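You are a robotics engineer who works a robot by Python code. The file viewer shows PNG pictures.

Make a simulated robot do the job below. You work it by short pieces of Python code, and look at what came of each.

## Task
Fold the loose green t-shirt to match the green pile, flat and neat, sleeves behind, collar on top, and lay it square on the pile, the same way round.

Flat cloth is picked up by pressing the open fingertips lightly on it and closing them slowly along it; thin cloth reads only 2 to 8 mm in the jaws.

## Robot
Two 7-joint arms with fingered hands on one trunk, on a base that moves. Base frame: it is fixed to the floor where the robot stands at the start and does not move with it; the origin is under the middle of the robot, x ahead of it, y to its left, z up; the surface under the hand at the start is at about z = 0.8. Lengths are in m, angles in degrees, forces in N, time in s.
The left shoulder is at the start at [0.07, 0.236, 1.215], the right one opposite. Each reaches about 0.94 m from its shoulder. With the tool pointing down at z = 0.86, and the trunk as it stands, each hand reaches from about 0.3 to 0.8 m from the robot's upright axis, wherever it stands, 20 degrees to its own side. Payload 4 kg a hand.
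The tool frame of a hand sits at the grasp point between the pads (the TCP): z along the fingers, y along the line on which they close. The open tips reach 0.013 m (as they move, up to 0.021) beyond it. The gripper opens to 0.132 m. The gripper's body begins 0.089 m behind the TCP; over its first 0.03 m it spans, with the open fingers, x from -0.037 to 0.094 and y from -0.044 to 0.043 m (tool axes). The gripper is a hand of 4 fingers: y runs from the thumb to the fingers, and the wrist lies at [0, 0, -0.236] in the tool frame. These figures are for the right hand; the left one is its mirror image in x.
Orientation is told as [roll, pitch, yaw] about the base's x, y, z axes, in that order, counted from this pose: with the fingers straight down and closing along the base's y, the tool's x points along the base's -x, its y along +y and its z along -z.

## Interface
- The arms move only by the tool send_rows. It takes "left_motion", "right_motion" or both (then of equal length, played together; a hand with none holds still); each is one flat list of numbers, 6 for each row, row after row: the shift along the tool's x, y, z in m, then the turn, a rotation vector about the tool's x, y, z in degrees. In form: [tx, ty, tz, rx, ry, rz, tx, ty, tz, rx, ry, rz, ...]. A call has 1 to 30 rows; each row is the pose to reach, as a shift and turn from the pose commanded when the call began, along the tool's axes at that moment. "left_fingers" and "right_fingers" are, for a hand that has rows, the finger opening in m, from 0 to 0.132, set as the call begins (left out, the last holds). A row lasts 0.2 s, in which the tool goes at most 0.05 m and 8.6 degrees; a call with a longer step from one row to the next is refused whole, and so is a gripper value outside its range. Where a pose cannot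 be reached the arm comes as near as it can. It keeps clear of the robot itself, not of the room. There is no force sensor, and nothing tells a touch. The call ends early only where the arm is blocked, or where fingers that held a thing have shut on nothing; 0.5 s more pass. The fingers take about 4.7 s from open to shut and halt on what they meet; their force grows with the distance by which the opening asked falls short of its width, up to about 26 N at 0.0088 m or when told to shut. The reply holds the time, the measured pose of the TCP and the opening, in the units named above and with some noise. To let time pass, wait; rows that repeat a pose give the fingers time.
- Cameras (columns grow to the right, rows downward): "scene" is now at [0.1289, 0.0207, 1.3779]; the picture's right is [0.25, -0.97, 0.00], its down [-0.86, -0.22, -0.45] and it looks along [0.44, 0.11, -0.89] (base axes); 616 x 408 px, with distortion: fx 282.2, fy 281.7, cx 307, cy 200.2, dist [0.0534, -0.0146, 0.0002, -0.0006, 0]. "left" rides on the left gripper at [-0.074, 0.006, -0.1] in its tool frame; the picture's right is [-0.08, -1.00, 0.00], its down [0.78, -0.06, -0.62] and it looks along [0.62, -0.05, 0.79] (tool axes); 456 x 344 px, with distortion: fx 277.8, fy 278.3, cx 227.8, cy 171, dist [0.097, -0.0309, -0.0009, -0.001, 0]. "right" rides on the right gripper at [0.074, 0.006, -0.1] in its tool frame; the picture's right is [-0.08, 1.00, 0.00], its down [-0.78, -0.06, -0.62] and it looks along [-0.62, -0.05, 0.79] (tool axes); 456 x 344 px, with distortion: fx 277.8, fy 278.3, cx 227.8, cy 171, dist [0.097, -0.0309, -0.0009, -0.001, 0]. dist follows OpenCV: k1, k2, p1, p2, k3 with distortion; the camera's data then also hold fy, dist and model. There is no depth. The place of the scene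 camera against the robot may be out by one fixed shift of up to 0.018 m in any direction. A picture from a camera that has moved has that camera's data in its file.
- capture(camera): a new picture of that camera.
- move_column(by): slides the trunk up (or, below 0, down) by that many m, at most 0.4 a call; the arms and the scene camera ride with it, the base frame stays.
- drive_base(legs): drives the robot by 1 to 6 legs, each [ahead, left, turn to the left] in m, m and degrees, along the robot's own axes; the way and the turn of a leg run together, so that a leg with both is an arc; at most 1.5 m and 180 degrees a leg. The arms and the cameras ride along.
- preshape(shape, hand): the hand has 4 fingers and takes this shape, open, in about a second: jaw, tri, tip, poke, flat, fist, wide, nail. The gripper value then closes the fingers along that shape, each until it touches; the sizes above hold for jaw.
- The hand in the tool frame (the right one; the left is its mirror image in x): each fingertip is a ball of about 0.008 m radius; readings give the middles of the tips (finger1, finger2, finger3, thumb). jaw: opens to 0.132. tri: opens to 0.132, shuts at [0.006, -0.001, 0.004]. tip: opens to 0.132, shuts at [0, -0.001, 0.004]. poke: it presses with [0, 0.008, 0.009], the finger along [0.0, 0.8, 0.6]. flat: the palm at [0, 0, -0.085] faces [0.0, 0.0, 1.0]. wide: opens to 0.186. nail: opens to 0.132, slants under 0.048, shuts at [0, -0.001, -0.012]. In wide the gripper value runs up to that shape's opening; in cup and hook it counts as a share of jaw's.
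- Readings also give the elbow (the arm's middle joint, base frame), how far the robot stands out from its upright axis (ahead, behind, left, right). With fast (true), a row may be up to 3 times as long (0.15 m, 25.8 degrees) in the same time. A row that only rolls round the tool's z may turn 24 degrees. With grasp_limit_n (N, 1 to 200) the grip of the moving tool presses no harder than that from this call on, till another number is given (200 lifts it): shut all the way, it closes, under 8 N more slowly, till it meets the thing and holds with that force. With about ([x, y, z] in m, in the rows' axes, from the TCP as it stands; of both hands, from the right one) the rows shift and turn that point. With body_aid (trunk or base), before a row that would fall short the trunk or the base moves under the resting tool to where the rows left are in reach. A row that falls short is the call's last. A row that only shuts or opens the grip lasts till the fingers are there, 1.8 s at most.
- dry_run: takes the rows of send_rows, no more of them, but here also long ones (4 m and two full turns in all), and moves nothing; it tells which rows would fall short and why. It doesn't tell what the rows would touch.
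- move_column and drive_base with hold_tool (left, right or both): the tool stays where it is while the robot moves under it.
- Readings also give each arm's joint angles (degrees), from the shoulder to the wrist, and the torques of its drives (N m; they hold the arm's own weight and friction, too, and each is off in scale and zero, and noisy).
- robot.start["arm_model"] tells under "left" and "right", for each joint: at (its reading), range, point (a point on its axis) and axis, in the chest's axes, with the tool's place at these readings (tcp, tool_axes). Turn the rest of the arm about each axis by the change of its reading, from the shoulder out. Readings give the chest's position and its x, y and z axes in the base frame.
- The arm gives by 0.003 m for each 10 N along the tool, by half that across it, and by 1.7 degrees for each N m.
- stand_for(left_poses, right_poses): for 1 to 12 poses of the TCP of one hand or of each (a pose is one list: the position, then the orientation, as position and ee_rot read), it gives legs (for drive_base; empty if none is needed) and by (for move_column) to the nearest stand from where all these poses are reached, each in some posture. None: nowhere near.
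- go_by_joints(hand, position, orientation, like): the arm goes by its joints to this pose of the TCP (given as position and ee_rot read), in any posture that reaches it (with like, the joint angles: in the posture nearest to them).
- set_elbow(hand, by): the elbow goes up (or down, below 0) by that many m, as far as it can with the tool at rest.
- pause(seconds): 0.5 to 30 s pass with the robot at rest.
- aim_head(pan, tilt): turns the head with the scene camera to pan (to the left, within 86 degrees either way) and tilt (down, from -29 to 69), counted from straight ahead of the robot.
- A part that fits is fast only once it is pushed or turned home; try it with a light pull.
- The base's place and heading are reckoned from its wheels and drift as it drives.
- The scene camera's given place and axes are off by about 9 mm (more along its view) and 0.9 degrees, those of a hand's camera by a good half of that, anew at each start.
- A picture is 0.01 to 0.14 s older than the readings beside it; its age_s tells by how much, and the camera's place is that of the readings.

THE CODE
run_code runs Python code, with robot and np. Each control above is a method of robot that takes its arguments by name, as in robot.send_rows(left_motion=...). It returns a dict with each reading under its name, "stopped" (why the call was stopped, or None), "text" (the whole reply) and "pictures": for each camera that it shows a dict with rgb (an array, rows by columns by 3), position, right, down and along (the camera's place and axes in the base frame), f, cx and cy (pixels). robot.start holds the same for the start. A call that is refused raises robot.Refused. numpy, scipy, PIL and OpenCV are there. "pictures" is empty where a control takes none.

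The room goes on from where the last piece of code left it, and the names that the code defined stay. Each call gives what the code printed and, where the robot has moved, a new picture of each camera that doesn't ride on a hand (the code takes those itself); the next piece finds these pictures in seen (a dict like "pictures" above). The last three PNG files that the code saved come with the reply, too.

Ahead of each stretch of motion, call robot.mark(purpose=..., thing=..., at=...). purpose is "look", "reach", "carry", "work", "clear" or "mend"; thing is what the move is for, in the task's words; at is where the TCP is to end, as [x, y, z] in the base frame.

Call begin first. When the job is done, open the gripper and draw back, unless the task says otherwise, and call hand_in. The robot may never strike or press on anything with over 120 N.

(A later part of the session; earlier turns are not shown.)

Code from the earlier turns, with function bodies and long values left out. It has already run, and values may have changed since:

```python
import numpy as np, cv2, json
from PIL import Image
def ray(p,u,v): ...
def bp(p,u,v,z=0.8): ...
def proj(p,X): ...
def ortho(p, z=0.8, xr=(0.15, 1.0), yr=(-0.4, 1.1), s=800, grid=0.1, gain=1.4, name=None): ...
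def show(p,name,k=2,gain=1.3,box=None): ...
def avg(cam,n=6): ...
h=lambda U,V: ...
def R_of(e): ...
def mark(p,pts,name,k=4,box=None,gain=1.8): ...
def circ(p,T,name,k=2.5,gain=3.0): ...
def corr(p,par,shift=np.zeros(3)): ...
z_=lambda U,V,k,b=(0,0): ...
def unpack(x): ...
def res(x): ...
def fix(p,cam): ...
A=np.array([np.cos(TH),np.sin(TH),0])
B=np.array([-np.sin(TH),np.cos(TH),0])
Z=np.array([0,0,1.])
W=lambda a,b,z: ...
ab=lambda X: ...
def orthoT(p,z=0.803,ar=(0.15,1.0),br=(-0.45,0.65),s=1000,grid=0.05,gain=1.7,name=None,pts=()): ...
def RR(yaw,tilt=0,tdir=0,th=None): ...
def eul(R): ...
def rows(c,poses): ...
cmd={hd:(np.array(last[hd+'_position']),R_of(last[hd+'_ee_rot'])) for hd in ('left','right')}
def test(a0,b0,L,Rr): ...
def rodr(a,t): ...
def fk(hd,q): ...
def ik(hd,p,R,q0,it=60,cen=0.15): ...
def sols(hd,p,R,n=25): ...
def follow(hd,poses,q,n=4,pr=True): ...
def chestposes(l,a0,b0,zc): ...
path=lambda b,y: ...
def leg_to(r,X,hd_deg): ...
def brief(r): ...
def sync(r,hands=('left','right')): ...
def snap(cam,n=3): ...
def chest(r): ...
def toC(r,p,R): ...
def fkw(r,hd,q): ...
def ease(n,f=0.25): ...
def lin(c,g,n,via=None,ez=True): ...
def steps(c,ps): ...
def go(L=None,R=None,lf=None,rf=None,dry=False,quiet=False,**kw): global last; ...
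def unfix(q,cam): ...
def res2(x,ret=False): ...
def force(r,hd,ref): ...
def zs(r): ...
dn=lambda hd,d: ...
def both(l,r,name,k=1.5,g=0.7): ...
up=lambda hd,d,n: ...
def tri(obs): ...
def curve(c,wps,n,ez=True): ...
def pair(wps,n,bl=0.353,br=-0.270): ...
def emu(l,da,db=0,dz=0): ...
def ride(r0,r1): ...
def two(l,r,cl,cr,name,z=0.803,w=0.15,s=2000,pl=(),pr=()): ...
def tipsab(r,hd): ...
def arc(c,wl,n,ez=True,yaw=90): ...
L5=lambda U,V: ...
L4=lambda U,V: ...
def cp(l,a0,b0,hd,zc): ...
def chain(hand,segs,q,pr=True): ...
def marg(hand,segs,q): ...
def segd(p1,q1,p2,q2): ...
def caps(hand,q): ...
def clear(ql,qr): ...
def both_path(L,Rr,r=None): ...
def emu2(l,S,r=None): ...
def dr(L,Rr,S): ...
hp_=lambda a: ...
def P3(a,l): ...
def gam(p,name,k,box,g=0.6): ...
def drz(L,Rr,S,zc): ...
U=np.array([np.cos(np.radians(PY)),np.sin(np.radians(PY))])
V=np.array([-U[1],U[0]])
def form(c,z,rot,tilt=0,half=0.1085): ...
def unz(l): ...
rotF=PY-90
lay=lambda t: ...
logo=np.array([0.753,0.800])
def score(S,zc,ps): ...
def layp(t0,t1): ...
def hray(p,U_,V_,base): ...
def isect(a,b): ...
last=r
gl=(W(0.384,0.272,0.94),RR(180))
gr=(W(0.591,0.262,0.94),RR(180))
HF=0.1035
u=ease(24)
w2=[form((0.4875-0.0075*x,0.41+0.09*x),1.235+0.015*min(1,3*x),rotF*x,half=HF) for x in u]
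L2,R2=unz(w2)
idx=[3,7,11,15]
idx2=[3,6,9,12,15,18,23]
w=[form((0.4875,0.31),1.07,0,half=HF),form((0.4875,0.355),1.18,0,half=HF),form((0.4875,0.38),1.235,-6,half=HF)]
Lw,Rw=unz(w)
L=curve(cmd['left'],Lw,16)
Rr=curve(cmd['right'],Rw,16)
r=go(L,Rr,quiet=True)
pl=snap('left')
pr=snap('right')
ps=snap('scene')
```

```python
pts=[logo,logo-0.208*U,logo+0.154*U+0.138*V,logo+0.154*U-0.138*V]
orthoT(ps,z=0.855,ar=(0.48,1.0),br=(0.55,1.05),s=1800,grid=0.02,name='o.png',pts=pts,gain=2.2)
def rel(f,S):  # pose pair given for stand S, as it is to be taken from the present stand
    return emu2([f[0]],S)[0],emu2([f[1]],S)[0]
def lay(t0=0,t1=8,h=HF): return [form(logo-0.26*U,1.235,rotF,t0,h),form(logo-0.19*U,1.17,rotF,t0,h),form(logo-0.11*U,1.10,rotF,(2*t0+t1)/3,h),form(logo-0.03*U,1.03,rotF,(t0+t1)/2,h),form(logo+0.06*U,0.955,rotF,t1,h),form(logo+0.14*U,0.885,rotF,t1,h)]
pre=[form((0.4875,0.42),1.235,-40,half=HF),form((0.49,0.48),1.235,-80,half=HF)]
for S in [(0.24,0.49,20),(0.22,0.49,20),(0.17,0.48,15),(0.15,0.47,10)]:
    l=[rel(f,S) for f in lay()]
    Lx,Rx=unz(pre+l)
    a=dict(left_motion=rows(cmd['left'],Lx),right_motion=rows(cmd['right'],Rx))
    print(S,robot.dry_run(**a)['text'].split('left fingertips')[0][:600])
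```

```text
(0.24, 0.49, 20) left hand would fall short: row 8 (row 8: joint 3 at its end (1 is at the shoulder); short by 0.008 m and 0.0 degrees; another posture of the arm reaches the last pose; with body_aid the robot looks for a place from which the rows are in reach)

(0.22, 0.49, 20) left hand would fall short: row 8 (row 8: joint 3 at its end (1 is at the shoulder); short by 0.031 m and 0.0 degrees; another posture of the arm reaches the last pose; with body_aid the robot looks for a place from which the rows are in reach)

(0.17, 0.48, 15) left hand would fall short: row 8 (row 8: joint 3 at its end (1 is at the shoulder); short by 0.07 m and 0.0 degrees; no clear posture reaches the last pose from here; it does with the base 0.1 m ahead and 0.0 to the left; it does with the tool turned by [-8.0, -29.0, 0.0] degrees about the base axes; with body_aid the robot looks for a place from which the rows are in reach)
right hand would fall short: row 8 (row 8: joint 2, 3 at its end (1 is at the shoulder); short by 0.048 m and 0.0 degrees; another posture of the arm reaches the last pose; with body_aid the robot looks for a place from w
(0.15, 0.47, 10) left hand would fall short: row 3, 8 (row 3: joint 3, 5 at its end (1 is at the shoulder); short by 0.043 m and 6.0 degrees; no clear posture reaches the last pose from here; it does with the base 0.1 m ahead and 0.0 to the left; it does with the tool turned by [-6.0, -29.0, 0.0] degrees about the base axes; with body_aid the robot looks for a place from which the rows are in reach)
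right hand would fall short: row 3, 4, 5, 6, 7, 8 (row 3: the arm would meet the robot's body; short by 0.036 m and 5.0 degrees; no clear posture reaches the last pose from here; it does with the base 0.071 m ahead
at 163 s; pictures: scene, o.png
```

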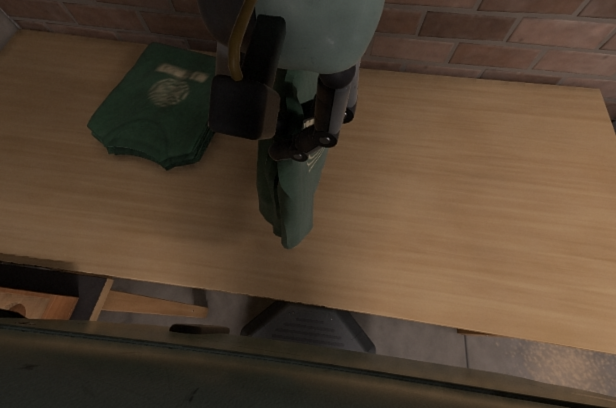

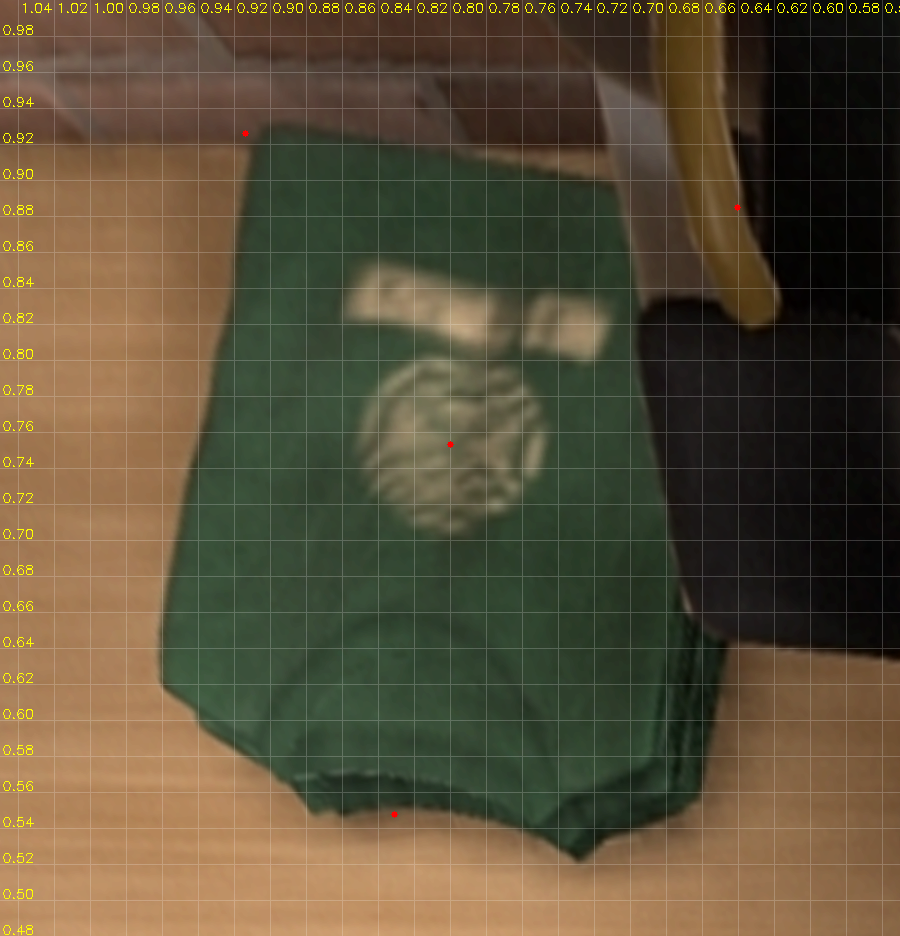

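```python
Sb=(0.24,0.49,20)
f0=rel(form(logo-0.255*U,1.235,rotF,0,HF),Sb)
print(ab(f0[0][0]),ab(f0[1][0]))
a0=ab(np.r_[last['robot x, y, heading'][:2],0]); print(a0)
c1=(ab(f0[0][0])+ab(f0[1][0]))[:2]/2; e=(ab(f0[1][0])-ab(f0[0][0]))[:2]; rot1=np.degrees(np.arctan2(e[1],e[0])); print(c1,rot1)
c0=np.array([0.4875,0.38]); via=np.array([0.50,0.48])
u=ease(26)
w2=[form((1-x)**2*c0+2*x*(1-x)*via+x*x*c1,1.235,-6+(rot1+6)*x,half=HF) for x in u]
L2,R2=unz(w2)
go(L2,R2,dry=True); print(both_path(L2,R2))
```

```text
[0.50321457 0.68549015 1.235     ] [0.40476036 0.5034029  1.235     ]
[0.09061726 0.35526186 0.        ]
[0.45398746 0.59444652] -118.40000000000002
[(np.float64(0.01788749442212335), np.float64(5.02994836488815)), (np.float64(0.016835171094800604), np.float64(5.02994836488815))]
every row is in reach

([np.float64(0.059), np.float64(0.061), np.float64(0.064), np.float64(0.067), np.float64(0.069), np.float64(0.072), np.float64(0.075), np.float64(0.079), np.float64(0.084), np.float64(0.089), np.float64(0.095), np.float64(0.101), np.float64(0.108), np.float64(0.11), np.float64(0.11), np.float64(0.109), np.float64(0.109), np.float64(0.108), np.float64(0.105), np.float64(0.099), np.float64(0.093), np.float64(0.089), np.float64(0.086), np.float64(0.084), np.float64(0.082), np.float64(0.081)], array([ 164.,   48., -142.,  117.,  -83.,   43.,  -68.]), array([144.,  -8., -95.,  98., -64.,  51.,  54.]))
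at 163 s; pictures: scene
```

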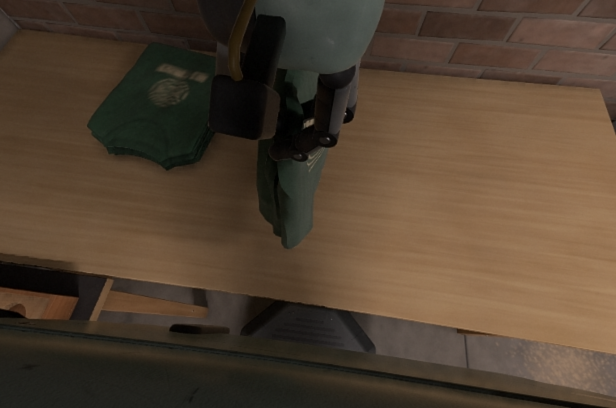

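```python
robot.mark(purpose='carry',thing='folded green t-shirt',at=list(W(*(logo-0.255*U),1.235)))
r=go(L2,R2); zs(r)
pl=snap('left'); pr=snap('right'); ps=snap('scene')
both(pl,pr,'h.png'); show(ps,'s.png',2,1.8)
```

```text
t 169.2 stopped None base [0.0422, 0.3642, 7.9] chest z 1.2987
  left ab [0.5031 0.6875 1.2331] rot [-0.2, 0.3, 69.4] gap 0.0035 q [164.3, 48.6, -140.5, 117.5, -84.0, 42.9, -68.1]
     tq [9.26, -6.58, 6.24, -4.05, -0.1, -0.17, 0.09] tips [[-0.0236, -0.0117, -0.0012], [0.0004, 0.0065, 0.007], [0.0229, -0.0038, 0.0033], [-0.0004, -0.015, 0.0013]]
  right ab [0.4035 0.5047 1.2334] rot [0.0, 0.3, 69.4] gap 0.0016 q [142.6, -8.1, -92.6, 98.1, -67.8, 49.5, 53.5]
     tq [11.3, 8.62, 4.5, -5.26, -0.09, 0.27, 0.09] tips [[0.0231, -0.0115, -0.0001], [-0.0003, 0.0108, 0.0079], [-0.0234, 0.0014, 0.0055], [-0.0007, -0.0095, 0.0001]]
  left cmd z 1.235 err [-0.2  2.  -1.9] gap 0.0035 tips y [-0.0117  0.0065 -0.0038 -0.015 ] z [-0.0012  0.007   0.0033  0.0013] tq [9.26, -6.58, 6.24, -4.05]
  right cmd z 1.235 err [-1.3  1.3 -1.6] gap 0.0016 tips y [-0.0115  0.0108  0.0014 -0.0095] z [-0.0001  0.0079  0.0055  0.0001] tq [11.3, 8.62, 4.5, -5.26]
at 170 s; pictures: scene, h.png, s.png
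```

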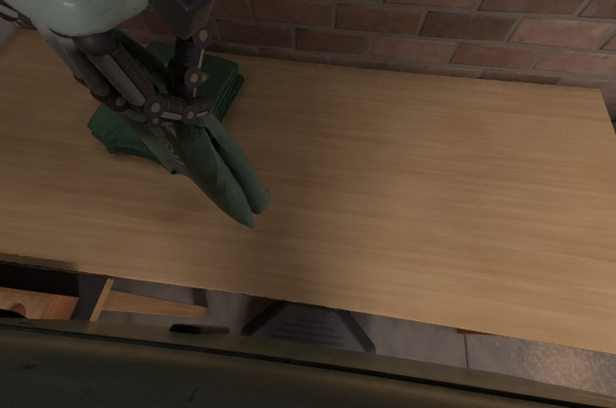

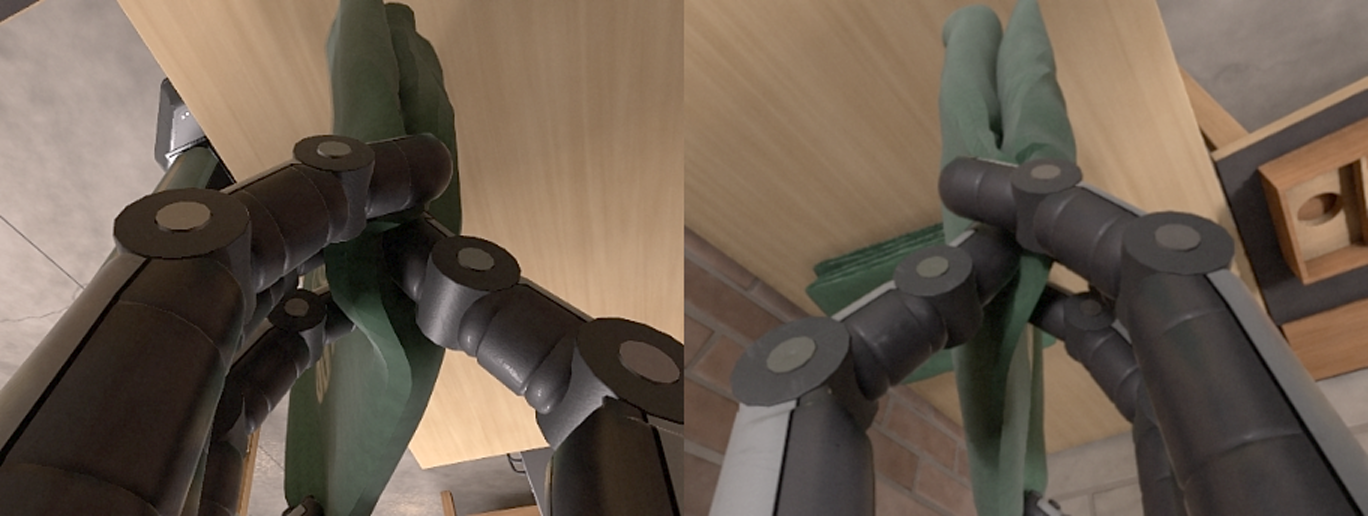

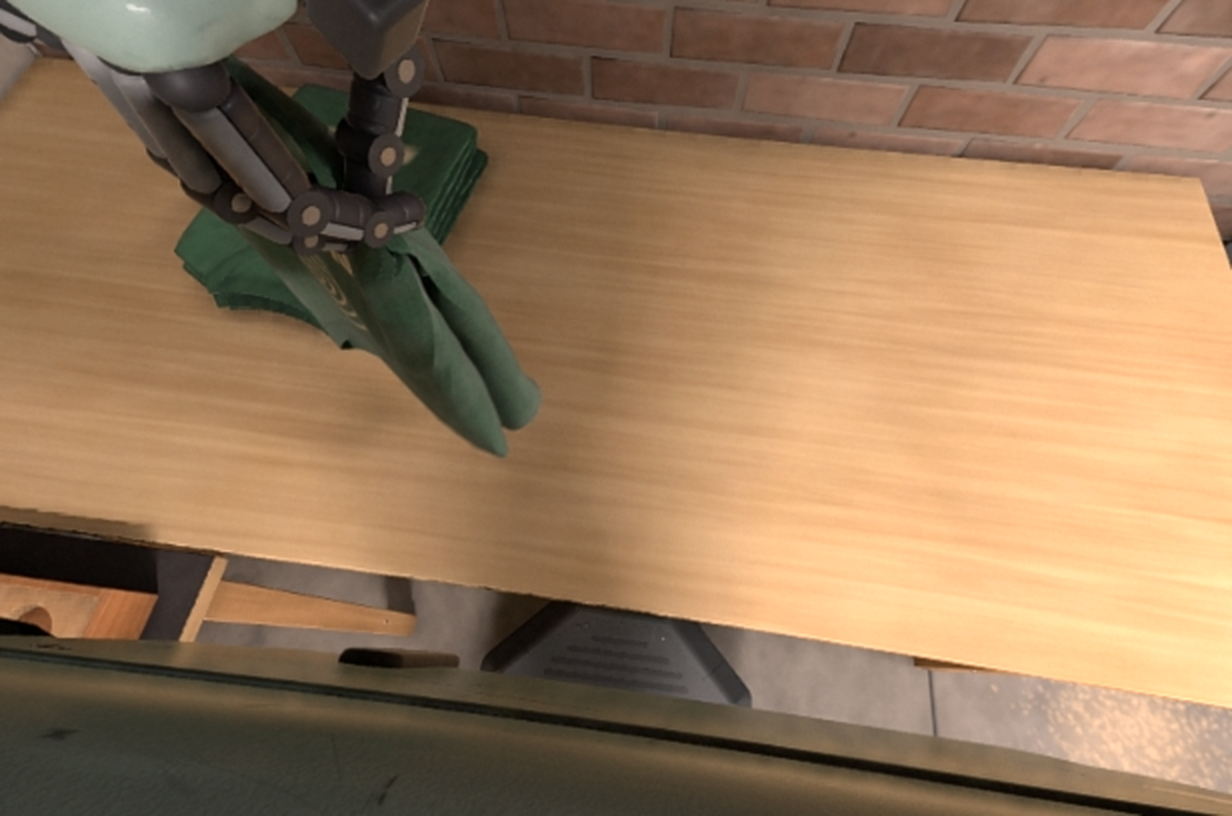

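```python
cm=(cmd['left'][0]+cmd['right'][0])/2; ev=cmd['right'][0]-cmd['left'][0]; ev/=np.linalg.norm(ev); nv=np.cross(Z,ev)
for px in [(251.5,228),(260,214),(269,200),(172,174)]:
    for z in (0.87,0.90,0.93,0.96):
        X=bp(ps,*px,z); print(px,z,'along e',round((X-cm)@ev,3),'fwd',round((X-cm)@nv,3))
show(ps,'s.png',5,1.8,box=(100,60,300,250))
```

```text
(251.5, 228) 0.87 along e 0.107 fwd -0.002
(251.5, 228) 0.9 along e 0.118 fwd -0.006
(251.5, 228) 0.93 along e 0.129 fwd -0.011
(251.5, 228) 0.96 along e 0.14 fwd -0.015
(260, 214) 0.87 along e 0.102 fwd 0.033
(260, 214) 0.9 along e 0.113 fwd 0.027
(260, 214) 0.93 along e 0.124 fwd 0.02
(260, 214) 0.96 along e 0.135 fwd 0.014
(269, 200) 0.87 along e 0.097 fwd 0.07
(269, 200) 0.9 along e 0.108 fwd 0.061
(269, 200) 0.93 along e 0.119 fwd 0.053
(269, 200) 0.96 along e 0.131 fwd 0.045
(172, 174) 0.87 along e -0.121 fwd -0.007
(172, 174) 0.9 along e -0.098 fwd -0.011
(172, 174) 0.93 along e -0.075 fwd -0.016
(172, 174) 0.96 along e -0.052 fwd -0.02
at 170 s; pictures: s.png
```

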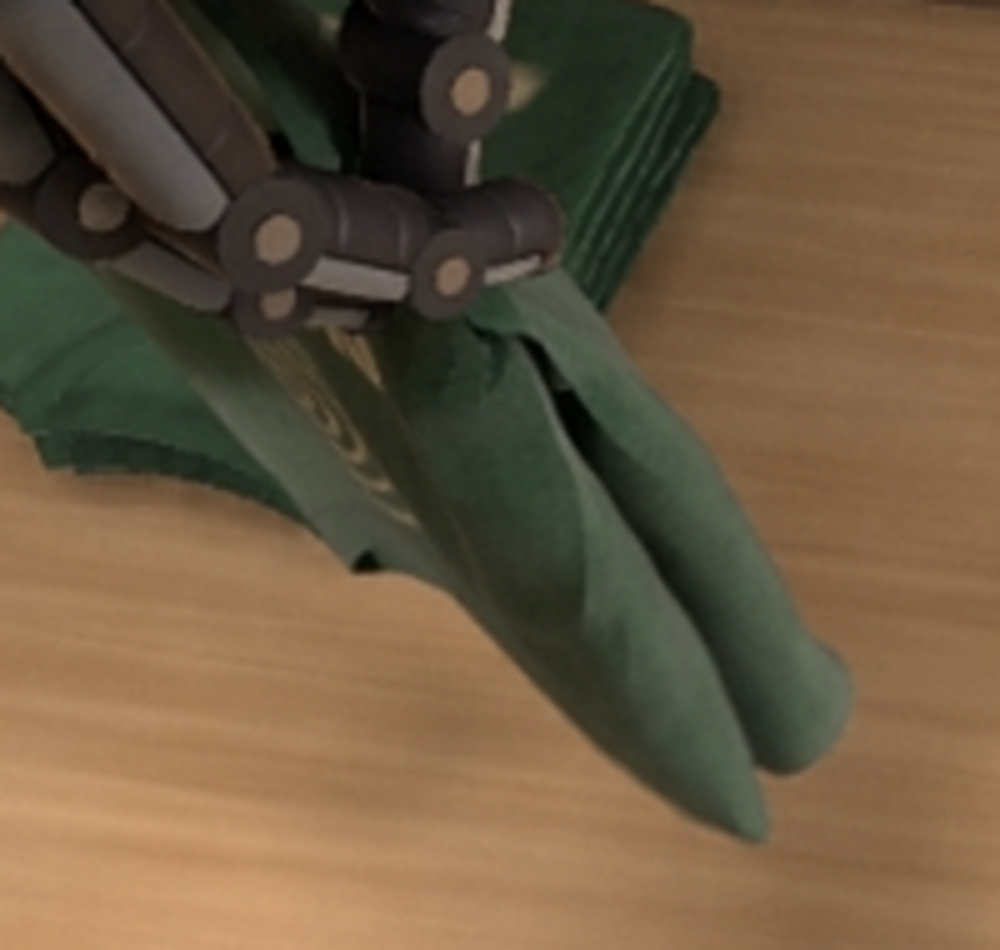

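```python
r0=last
leg=leg_to(last,W(0.24,0.487,0),27.7); print(leg)
r=robot.drive_base(legs=[leg]); last=r; brief(r); print(ab(np.r_[r['robot x, y, heading'][:2],0]))
sync(r)
pl=snap('left'); pr=snap('right'); ps=snap('scene')
both(pl,pr,'h.png'); show(ps,'s.png',2,1.8)
orthoT(ps,z=0.855,ar=(0.42,1.0),br=(0.55,1.05),s=1600,grid=0.02,name='o.png',pts=pts,gain=2.2)
```

```text
[0.1710199816305869, 0.1040166584854442, 19.8]
t 176.2 stopped None base [0.1758, 0.5151, 27.0] chest z 1.2986
  left ab [0.5233 0.9379 1.2325] rot [-0.1, 0.3, 88.6] gap 0.0035 q [164.2, 48.5, -140.4, 117.5, -83.9, 42.9, -68.0]
     tq [9.38, -5.87, 6.39, -4.2, -0.2, -0.13, 0.13] tips [[-0.0236, -0.0117, -0.0012], [0.0004, 0.0065, 0.007], [0.0229, -0.0038, 0.0033], [-0.0004, -0.015, 0.0013]]
  right ab [0.4884 0.7323 1.2325] rot [0.0, 0.2, 88.6] gap 0.0016 q [142.5, -7.8, -92.4, 98.6, -67.8, 49.1, 53.9]
     tq [11.75, 8.81, 5.77, -5.46, -0.12, 0.18, 0.17] tips [[0.0232, -0.0133, -0.0004], [-0.0003, 0.0108, 0.0079], [-0.0234, 0.0014, 0.0055], [-0.0007, -0.0095, 0.0001]]
[0.24323113 0.48690067 0.        ]
at 177 s; pictures: scene, h.png, s.png, o.png
```

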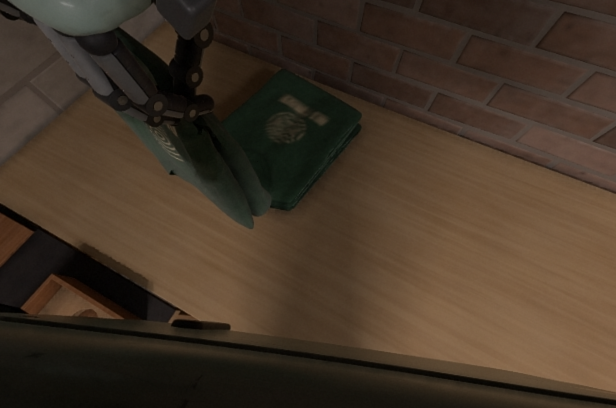

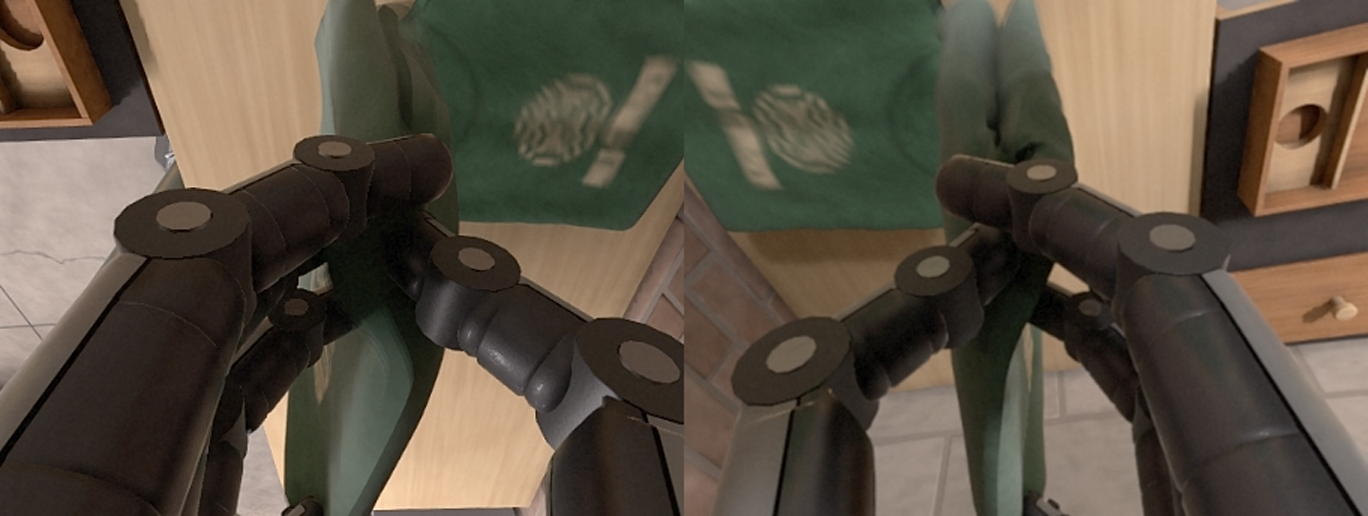

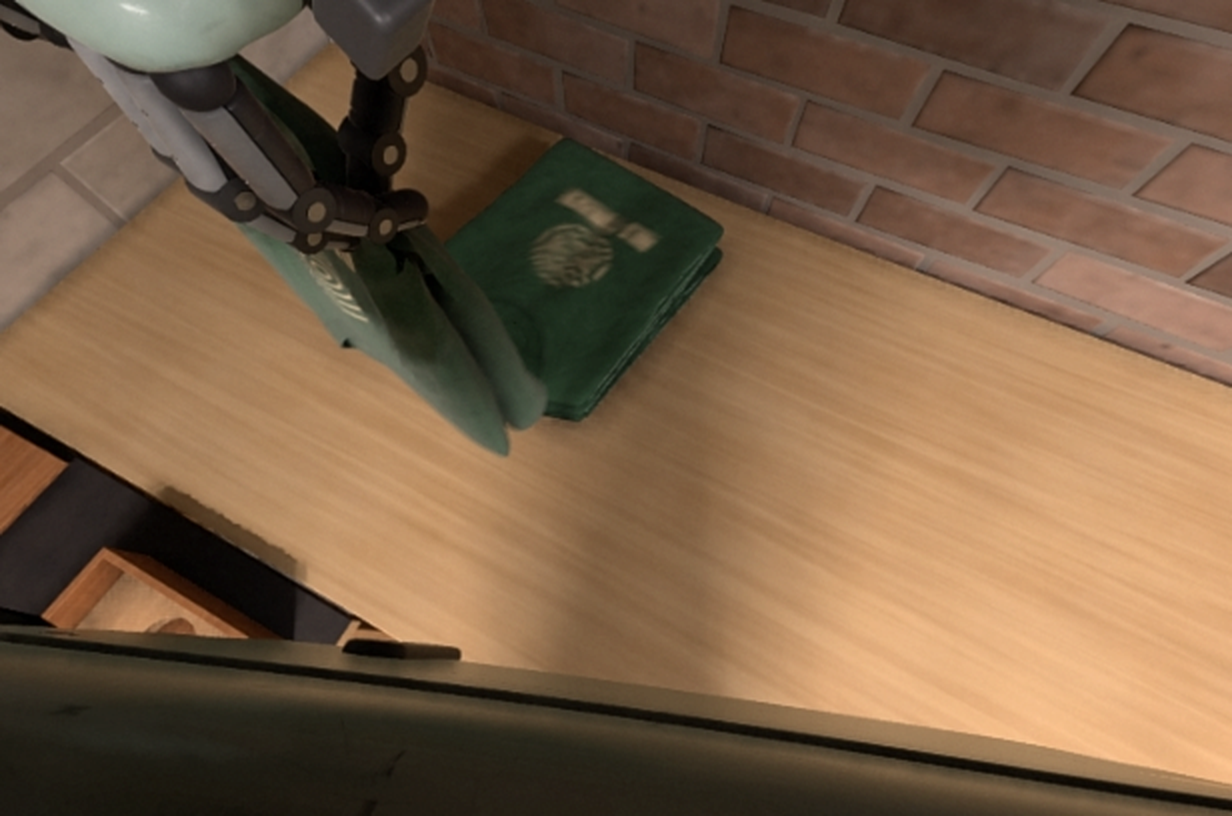

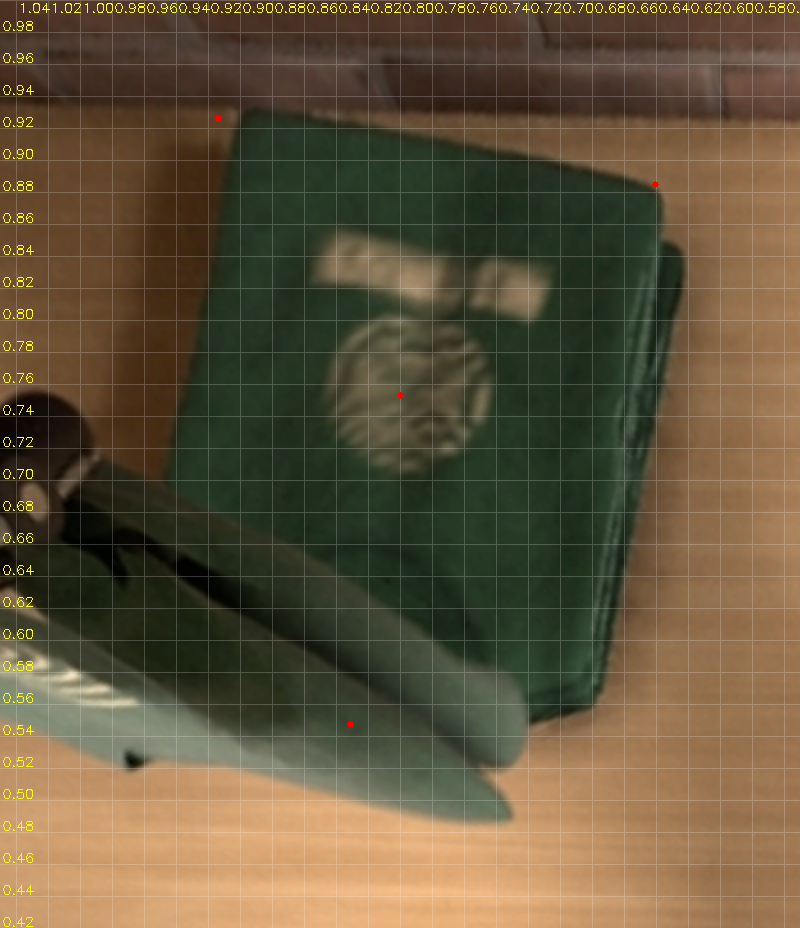

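```python
oL=(563/1.5,119/1.5); oR=((803-684)/1.5,129/1.5); oS=(571/2,255/2)
print(tri([(pl,oL),(pr,oR)]),tri([(pl,oL),(pr,oR),(ps,oS)]))
i1=orthoT(pl,z=0.855,ar=(0.48,1.0),br=(0.6,1.02),s=1600,grid=0.02,pts=pts,gain=2.0)
i2=orthoT(pr,z=0.855,ar=(0.48,1.0),br=(0.6,1.02),s=1600,grid=0.02,pts=pts,gain=2.0)
Image.fromarray(np.hstack([i1,i2])).save('o.png')
```

```text
(array([0.768, 0.796, 0.839]), [0.0027, 0.0027]) (array([0.766, 0.797, 0.842]), [0.0017, 0.0043, 0.0028])
at 177 s; pictures: o.png
```

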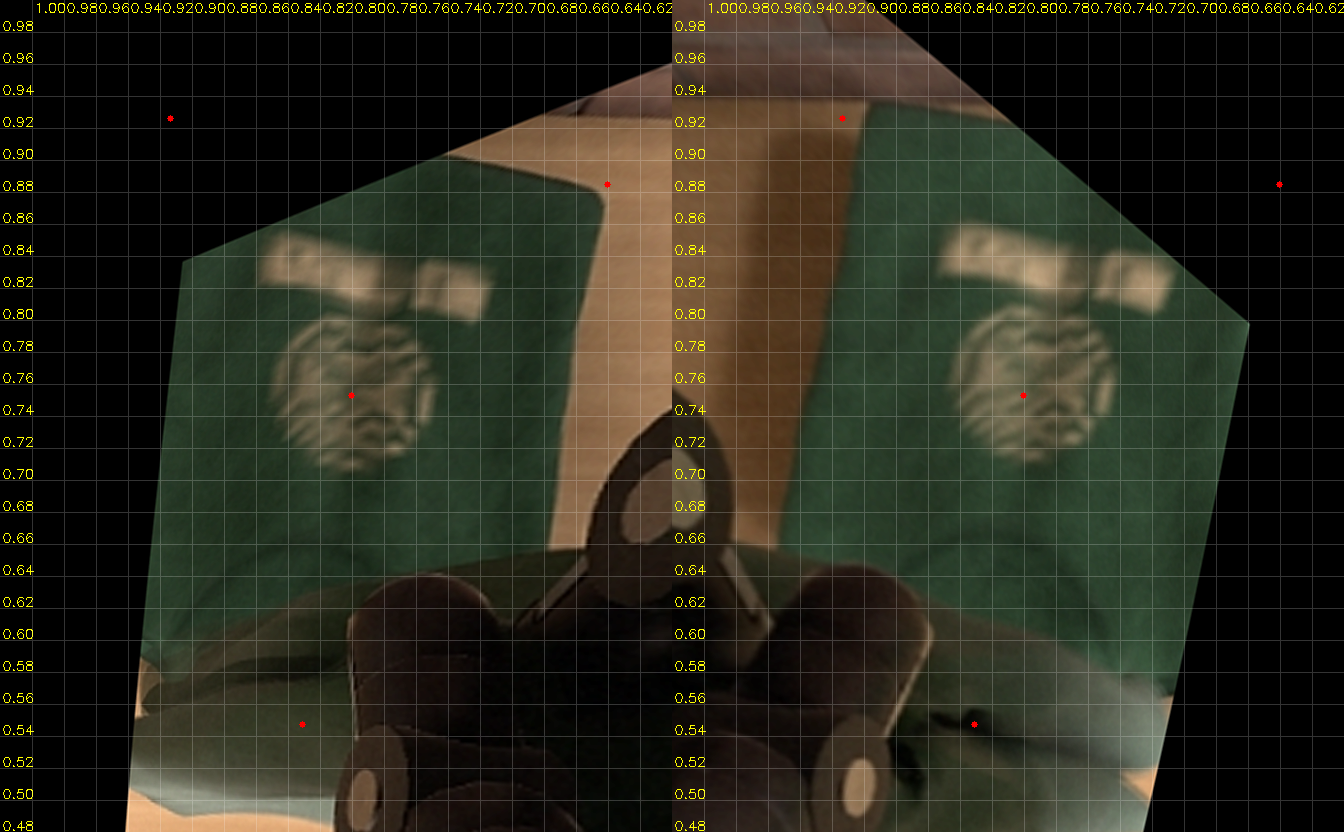

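```python
logo=np.array([0.760,0.797]); PY=-9.8
U=np.array([np.cos(np.radians(PY)),np.sin(np.radians(PY))]); V=np.array([-U[1],U[0]]); rotF=PY-90
pts=[logo,logo-0.208*U,logo+0.154*U+0.138*V,logo+0.154*U-0.138*V]
def sv(X): x=ab(X); return np.round([(x[:2]-logo)@U,(x[:2]-logo)@V,x[2]],4)
print(sv(cmd['left'][0]),sv(cmd['right'][0]))
def FP(s,z,t=0,v=0,h=HF): return form(logo+s*U+v*V,z,rotF,t,h)
for t1 in (8,12,16):
    w=[FP(-0.24,1.19),FP(-0.185,1.145),FP(-0.125,1.10),FP(-0.035,1.03,t1*.3),FP(0.055,0.95,t1*.7),FP(0.135,0.875,t1)]
    Lw,Rw=unz(w); print(t1); go(Lw,Rw,dry=True)
print(both_path(Lw,Rw))
```

```text
[-0.2572  0.0986  1.2325] [-0.2566 -0.11    1.2325]
8
[(np.float64(0.12041594578792289), np.float64(3.2000000000000006)), (np.float64(0.12041594578792297), np.float64(3.2000000000000006))]
left hand would fall short: row 6 (row 6: joint 3 at its end (1 is at the shoulder); short by 0.008 m and 0.0 degrees; another posture of the arm reaches the last pose; with body_aid the robot looks for a place from which the rows are in reach)

12
[(np.float64(0.12041594578792289), np.float64(4.799999999999999)), (np.float64(0.12041594578792297), np.float64(4.799999999999999))]
every row is in reach

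16
[(np.float64(0.12041594578792289), np.float64(6.400000000000001)), (np.float64(0.12041594578792297), np.float64(6.400000000000001))]
every row is in reach

([np.float64(0.091), np.float64(0.098), np.float64(0.102), np.float64(0.109), np.float64(0.11), np.float64(0.094)], array([  87.,    7., -123.,   37.,  -49.,   21.,  -76.]), array([  96.,   -6., -132.,   61.,  -57.,    9.,   11.]))
at 178 s; pictures: scene
```

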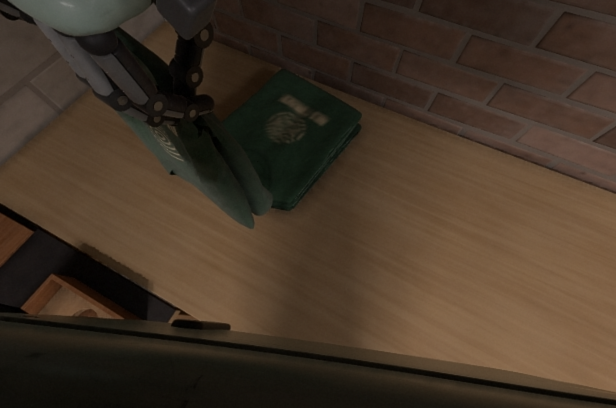

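```python
robot.mark(purpose='carry',thing='folded green t-shirt onto the green pile',at=list(W(*(logo+0.13*U),0.88)))
w=[FP(-0.24,1.19,0,0.002),FP(-0.185,1.145,0,0.002),FP(-0.12,1.098,0,0.002)]
Lw,Rw=unz(w)
L=curve(cmd['left'],Lw,14); Rr=curve(cmd['right'],Rw,14)
r=go(L,Rr,quiet=True); zs(r)
pl=snap('left'); pr=snap('right'); ps=snap('scene')
both(pl,pr,'h.png'); show(ps,'s.png',4,2.0,box=(100,30,400,260))
```

```text
left cmd z 1.098 err [-0.  -0.8  0.1] gap 0.0035 tips y [-0.0117  0.0065 -0.0038 -0.015 ] z [-0.0012  0.007   0.0033  0.0013] tq [15.31, -2.27, 6.77, -3.14]
  right cmd z 1.098 err [-0.2 -1.5  0.1] gap 0.0016 tips y [-0.0133  0.0108  0.0014 -0.0095] z [-0.0004  0.0079  0.0055  0.0001] tq [16.21, 4.69, 6.14, -4.4]
at 182 s; pictures: scene, h.png, s.png
```

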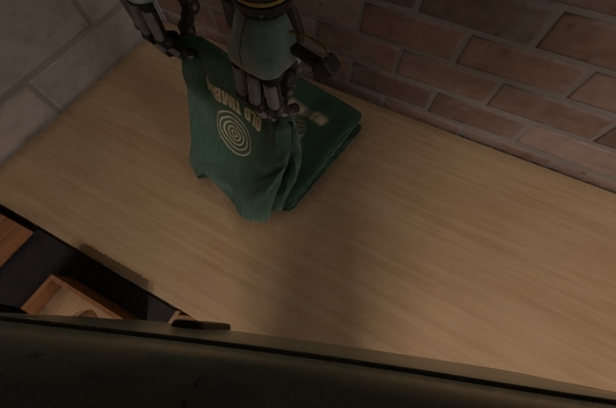

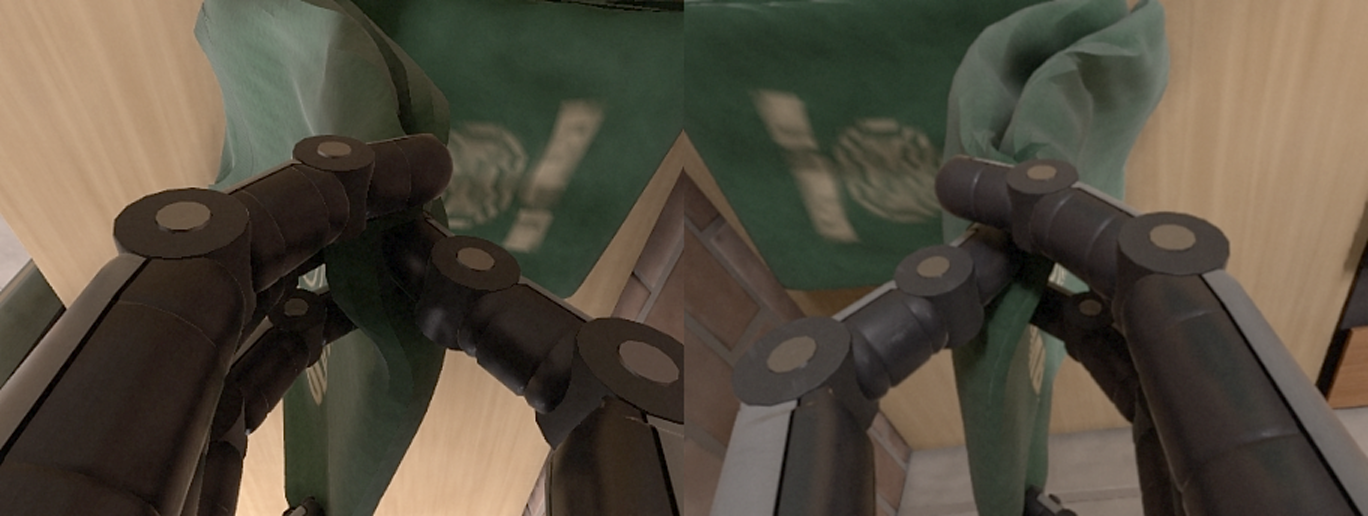

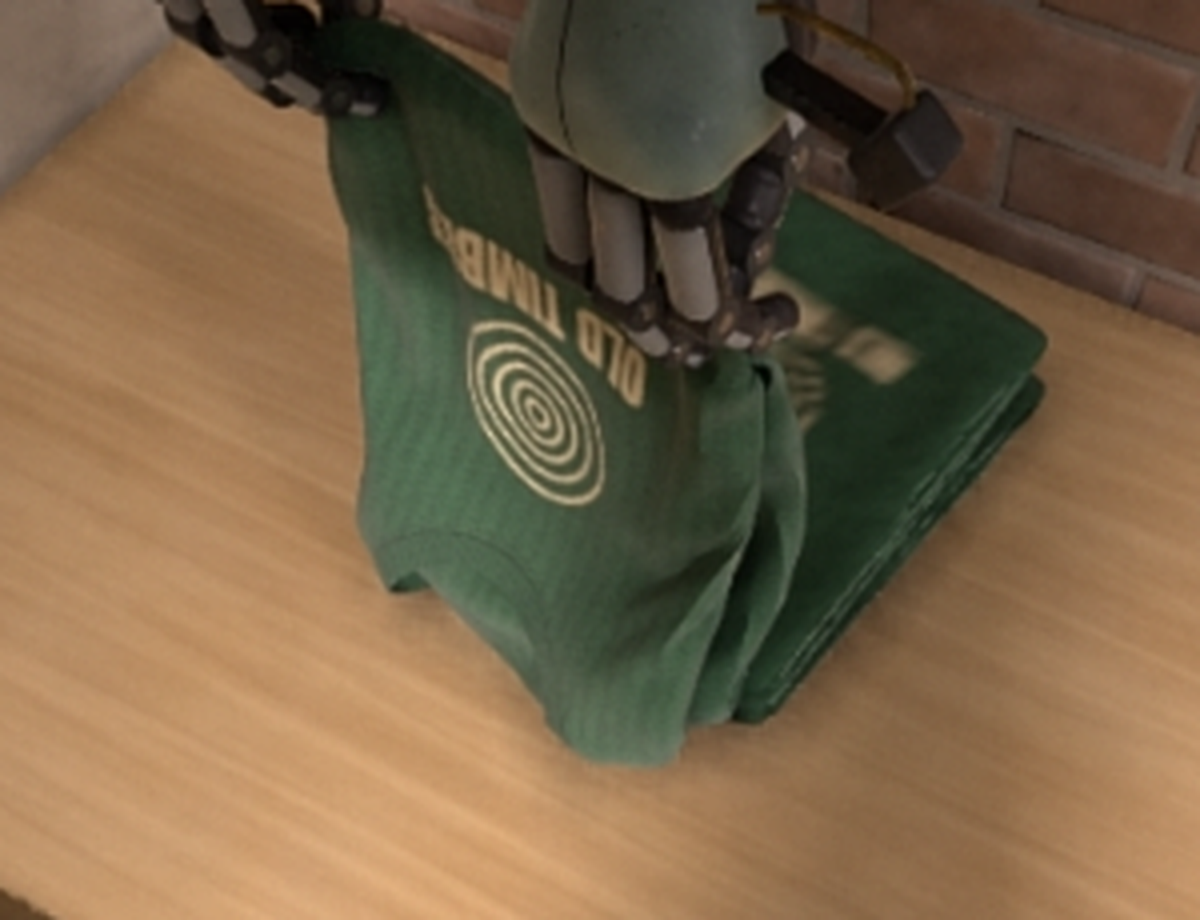

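```python
def orthoP(p,z=0.855,sr=(-0.30,0.22),vr=(-0.2,0.2),s=1600,grid=0.02,gain=2.0,pts=()):
    q=dict(p); M=np.stack([U[0]*A+U[1]*B,V[0]*A+V[1]*B,Z]); o=W(*logo,0)
    q['position']=M@(np.array(p['position'])-o)
    for k in ('right','down','along'): q[k]=M@np.array(p[k])
    im=ortho(q,z,sr,vr,s,grid,gain)
    pp=np.array([(0.154,0.137),(0.154,-0.137),(-0.165,-0.137),(-0.208,-0.085),(-0.208,0.085),(-0.165,0.137)])
    cv2.polylines(im,[np.int32(np.c_[(vr[1]-pp[:,1])*s,(sr[1]-pp[:,0])*s])],True,(255,60,60),1)
    for a,b in pts: cv2.circle(im,(int((vr[1]-b)*s),int((sr[1]-a)*s)),3,(255,0,0),-1)
    return im
Image.fromarray(np.hstack([orthoP(pl,s=1300,grid=0.05),orthoP(ps,s=1300,grid=0.05),orthoP(pr,s=1300,grid=0.05)])).save('o.png')
```

```text
at 182 s; pictures: o.png
```

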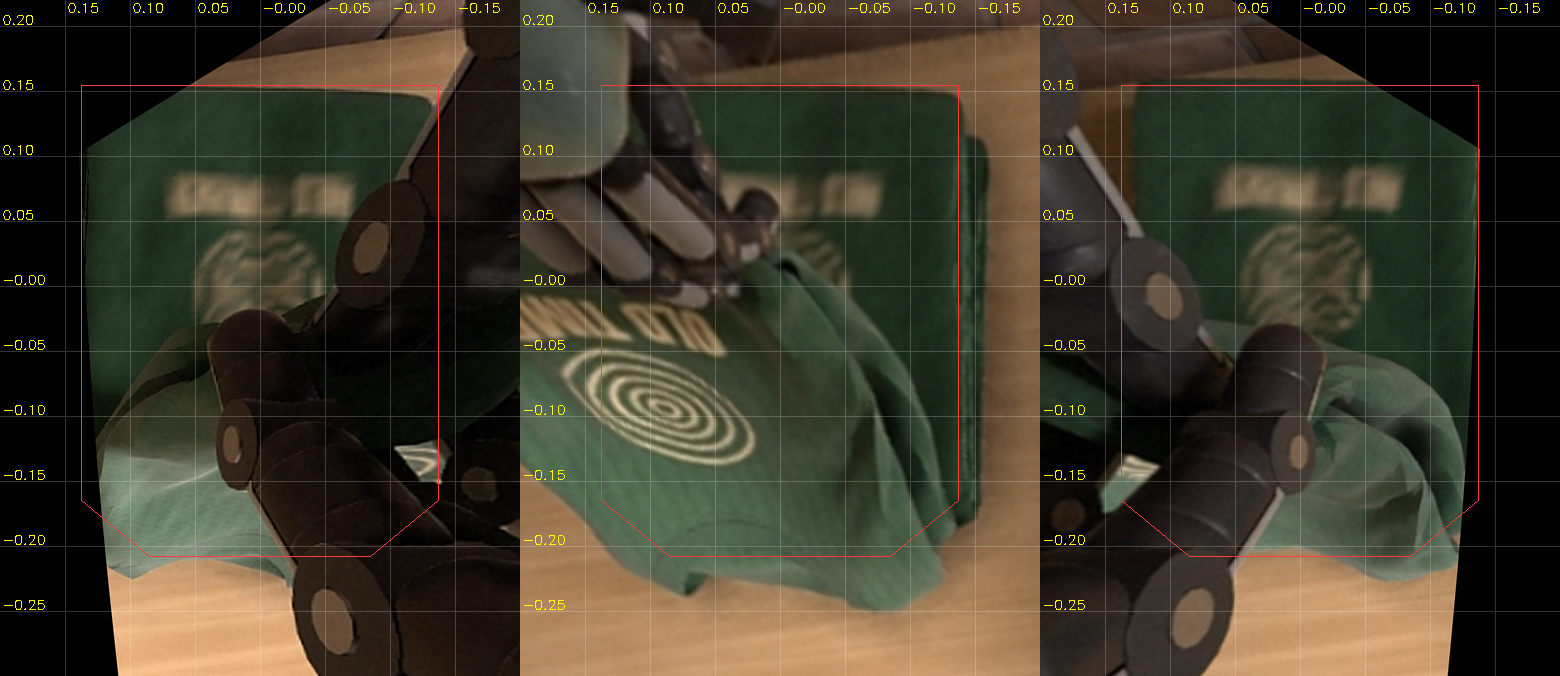

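```python
w=[FP(-0.03,1.03,4,0.001),FP(0.055,0.955,9,0.001),FP(0.095,0.915,12,0.001)]
Lw,Rw=unz(w)
L=curve(cmd['left'],Lw,18); Rr=curve(cmd['right'],Rw,18)
r=go(L,Rr,quiet=True); zs(r)
pl=snap('left'); pr=snap('right'); ps=snap('scene')
both(pl,pr,'h.png'); show(ps,'s.png',4,2.0,box=(130,20,430,250))
Image.fromarray(orthoP(ps,z=0.862,s=1800,grid=0.02)).save('o.png')
```

```text
left cmd z 0.915 err [-0.2 -0.3  0.3] gap 0.0035 tips y [-0.0117  0.0065 -0.0036 -0.015 ] z [-0.0012  0.007   0.0032  0.0013] tq [20.7, 0.89, 5.69, -2.84]
  right cmd z 0.915 err [-0.3 -1.   0.2] gap 0.0016 tips y [-0.0133  0.0108  0.0014 -0.0095] z [-0.0004  0.0079  0.0055  0.0001] tq [22.93, 0.71, 5.71, -3.52]
at 188 s; pictures: scene, h.png, s.png, o.png
```

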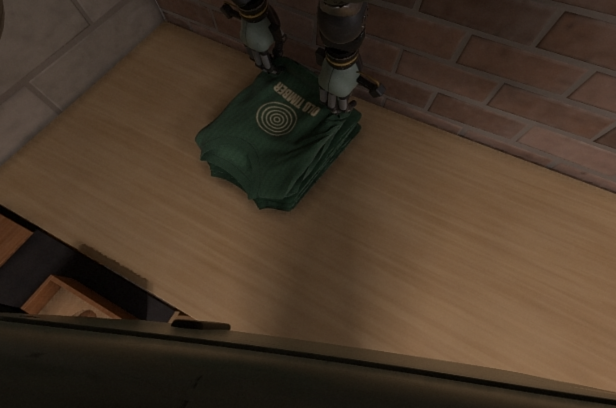

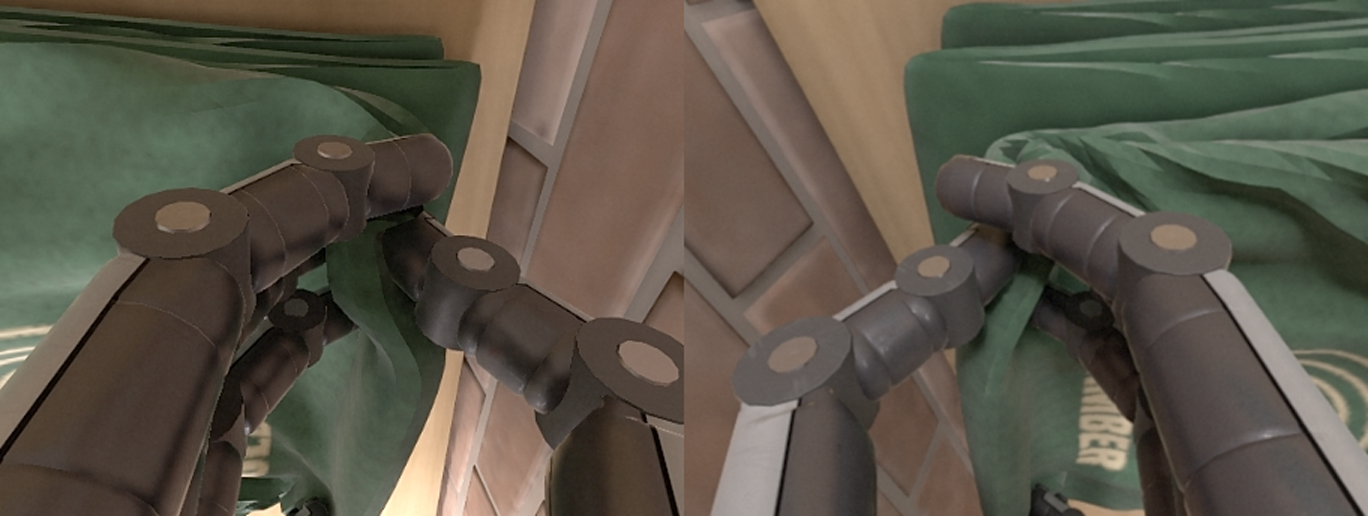

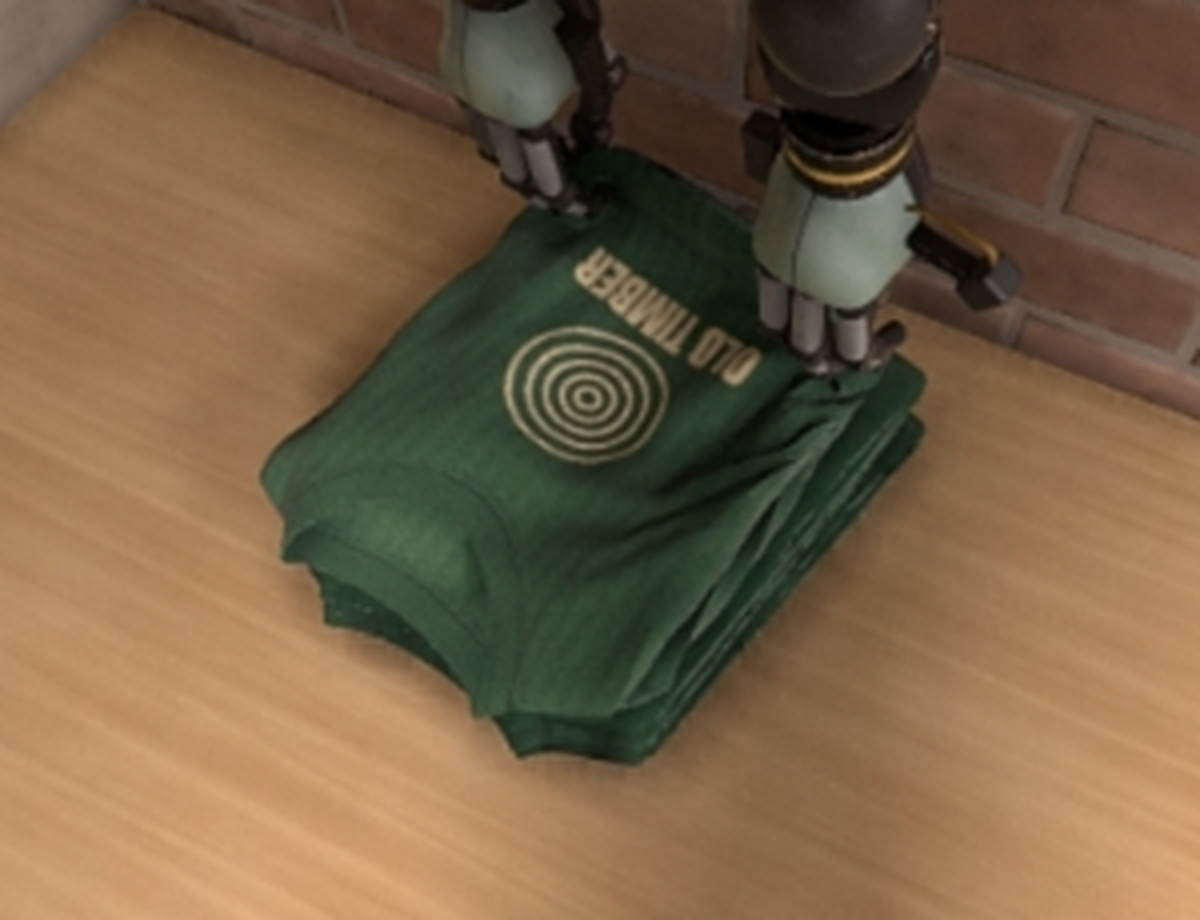

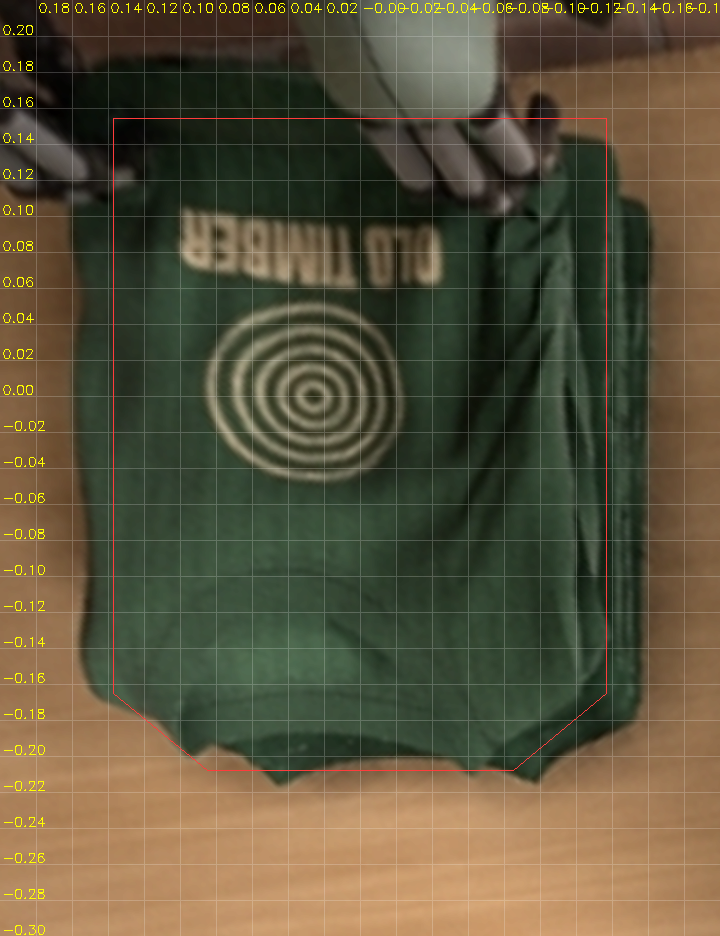

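```python
g=FP(0.116,0.892,12,-0.003,HF+0.002); g2=FP(0.130,0.896,12,-0.003,HF+0.002)
L=lin(cmd['left'],g[0],5); Rr=lin(cmd['right'],g[1],5)
go(L+[g2[0]],Rr+[g2[1]],dry=True)
r=go(L,Rr,quiet=True); zs(r)
pl=snap('left'); pr=snap('right'); ps=snap('scene')
both(pl,pr,'h.png'); show(ps,'s.png',4,2.0,box=(130,20,430,250))
Image.fromarray(orthoP(ps,z=0.875,s=1800,grid=0.02)).save('o.png')
```

```text
[(np.float64(0.014560219778561064), np.float64(1.2608586353694243e-14)), (np.float64(0.014560219778560955), np.float64(1.2608586353694243e-14))]
every row is in reach

  left cmd z 0.892 err [ 0.7 -0.6  1. ] gap 0.0037 tips y [-0.0117  0.0065 -0.0036 -0.015 ] z [-0.0012  0.007   0.0032  0.0013] tq [21.23, 1.09, 4.21, -3.34]
  right cmd z 0.892 err [-0.5 -1.3  1.2] gap 0.0016 tips y [-0.0133  0.0108  0.0014 -0.0099] z [-0.0004  0.0079  0.0055  0.0012] tq [22.49, 1.8, 4.61, -3.2]
at 194 s; pictures: scene, h.png, s.png, o.png
```

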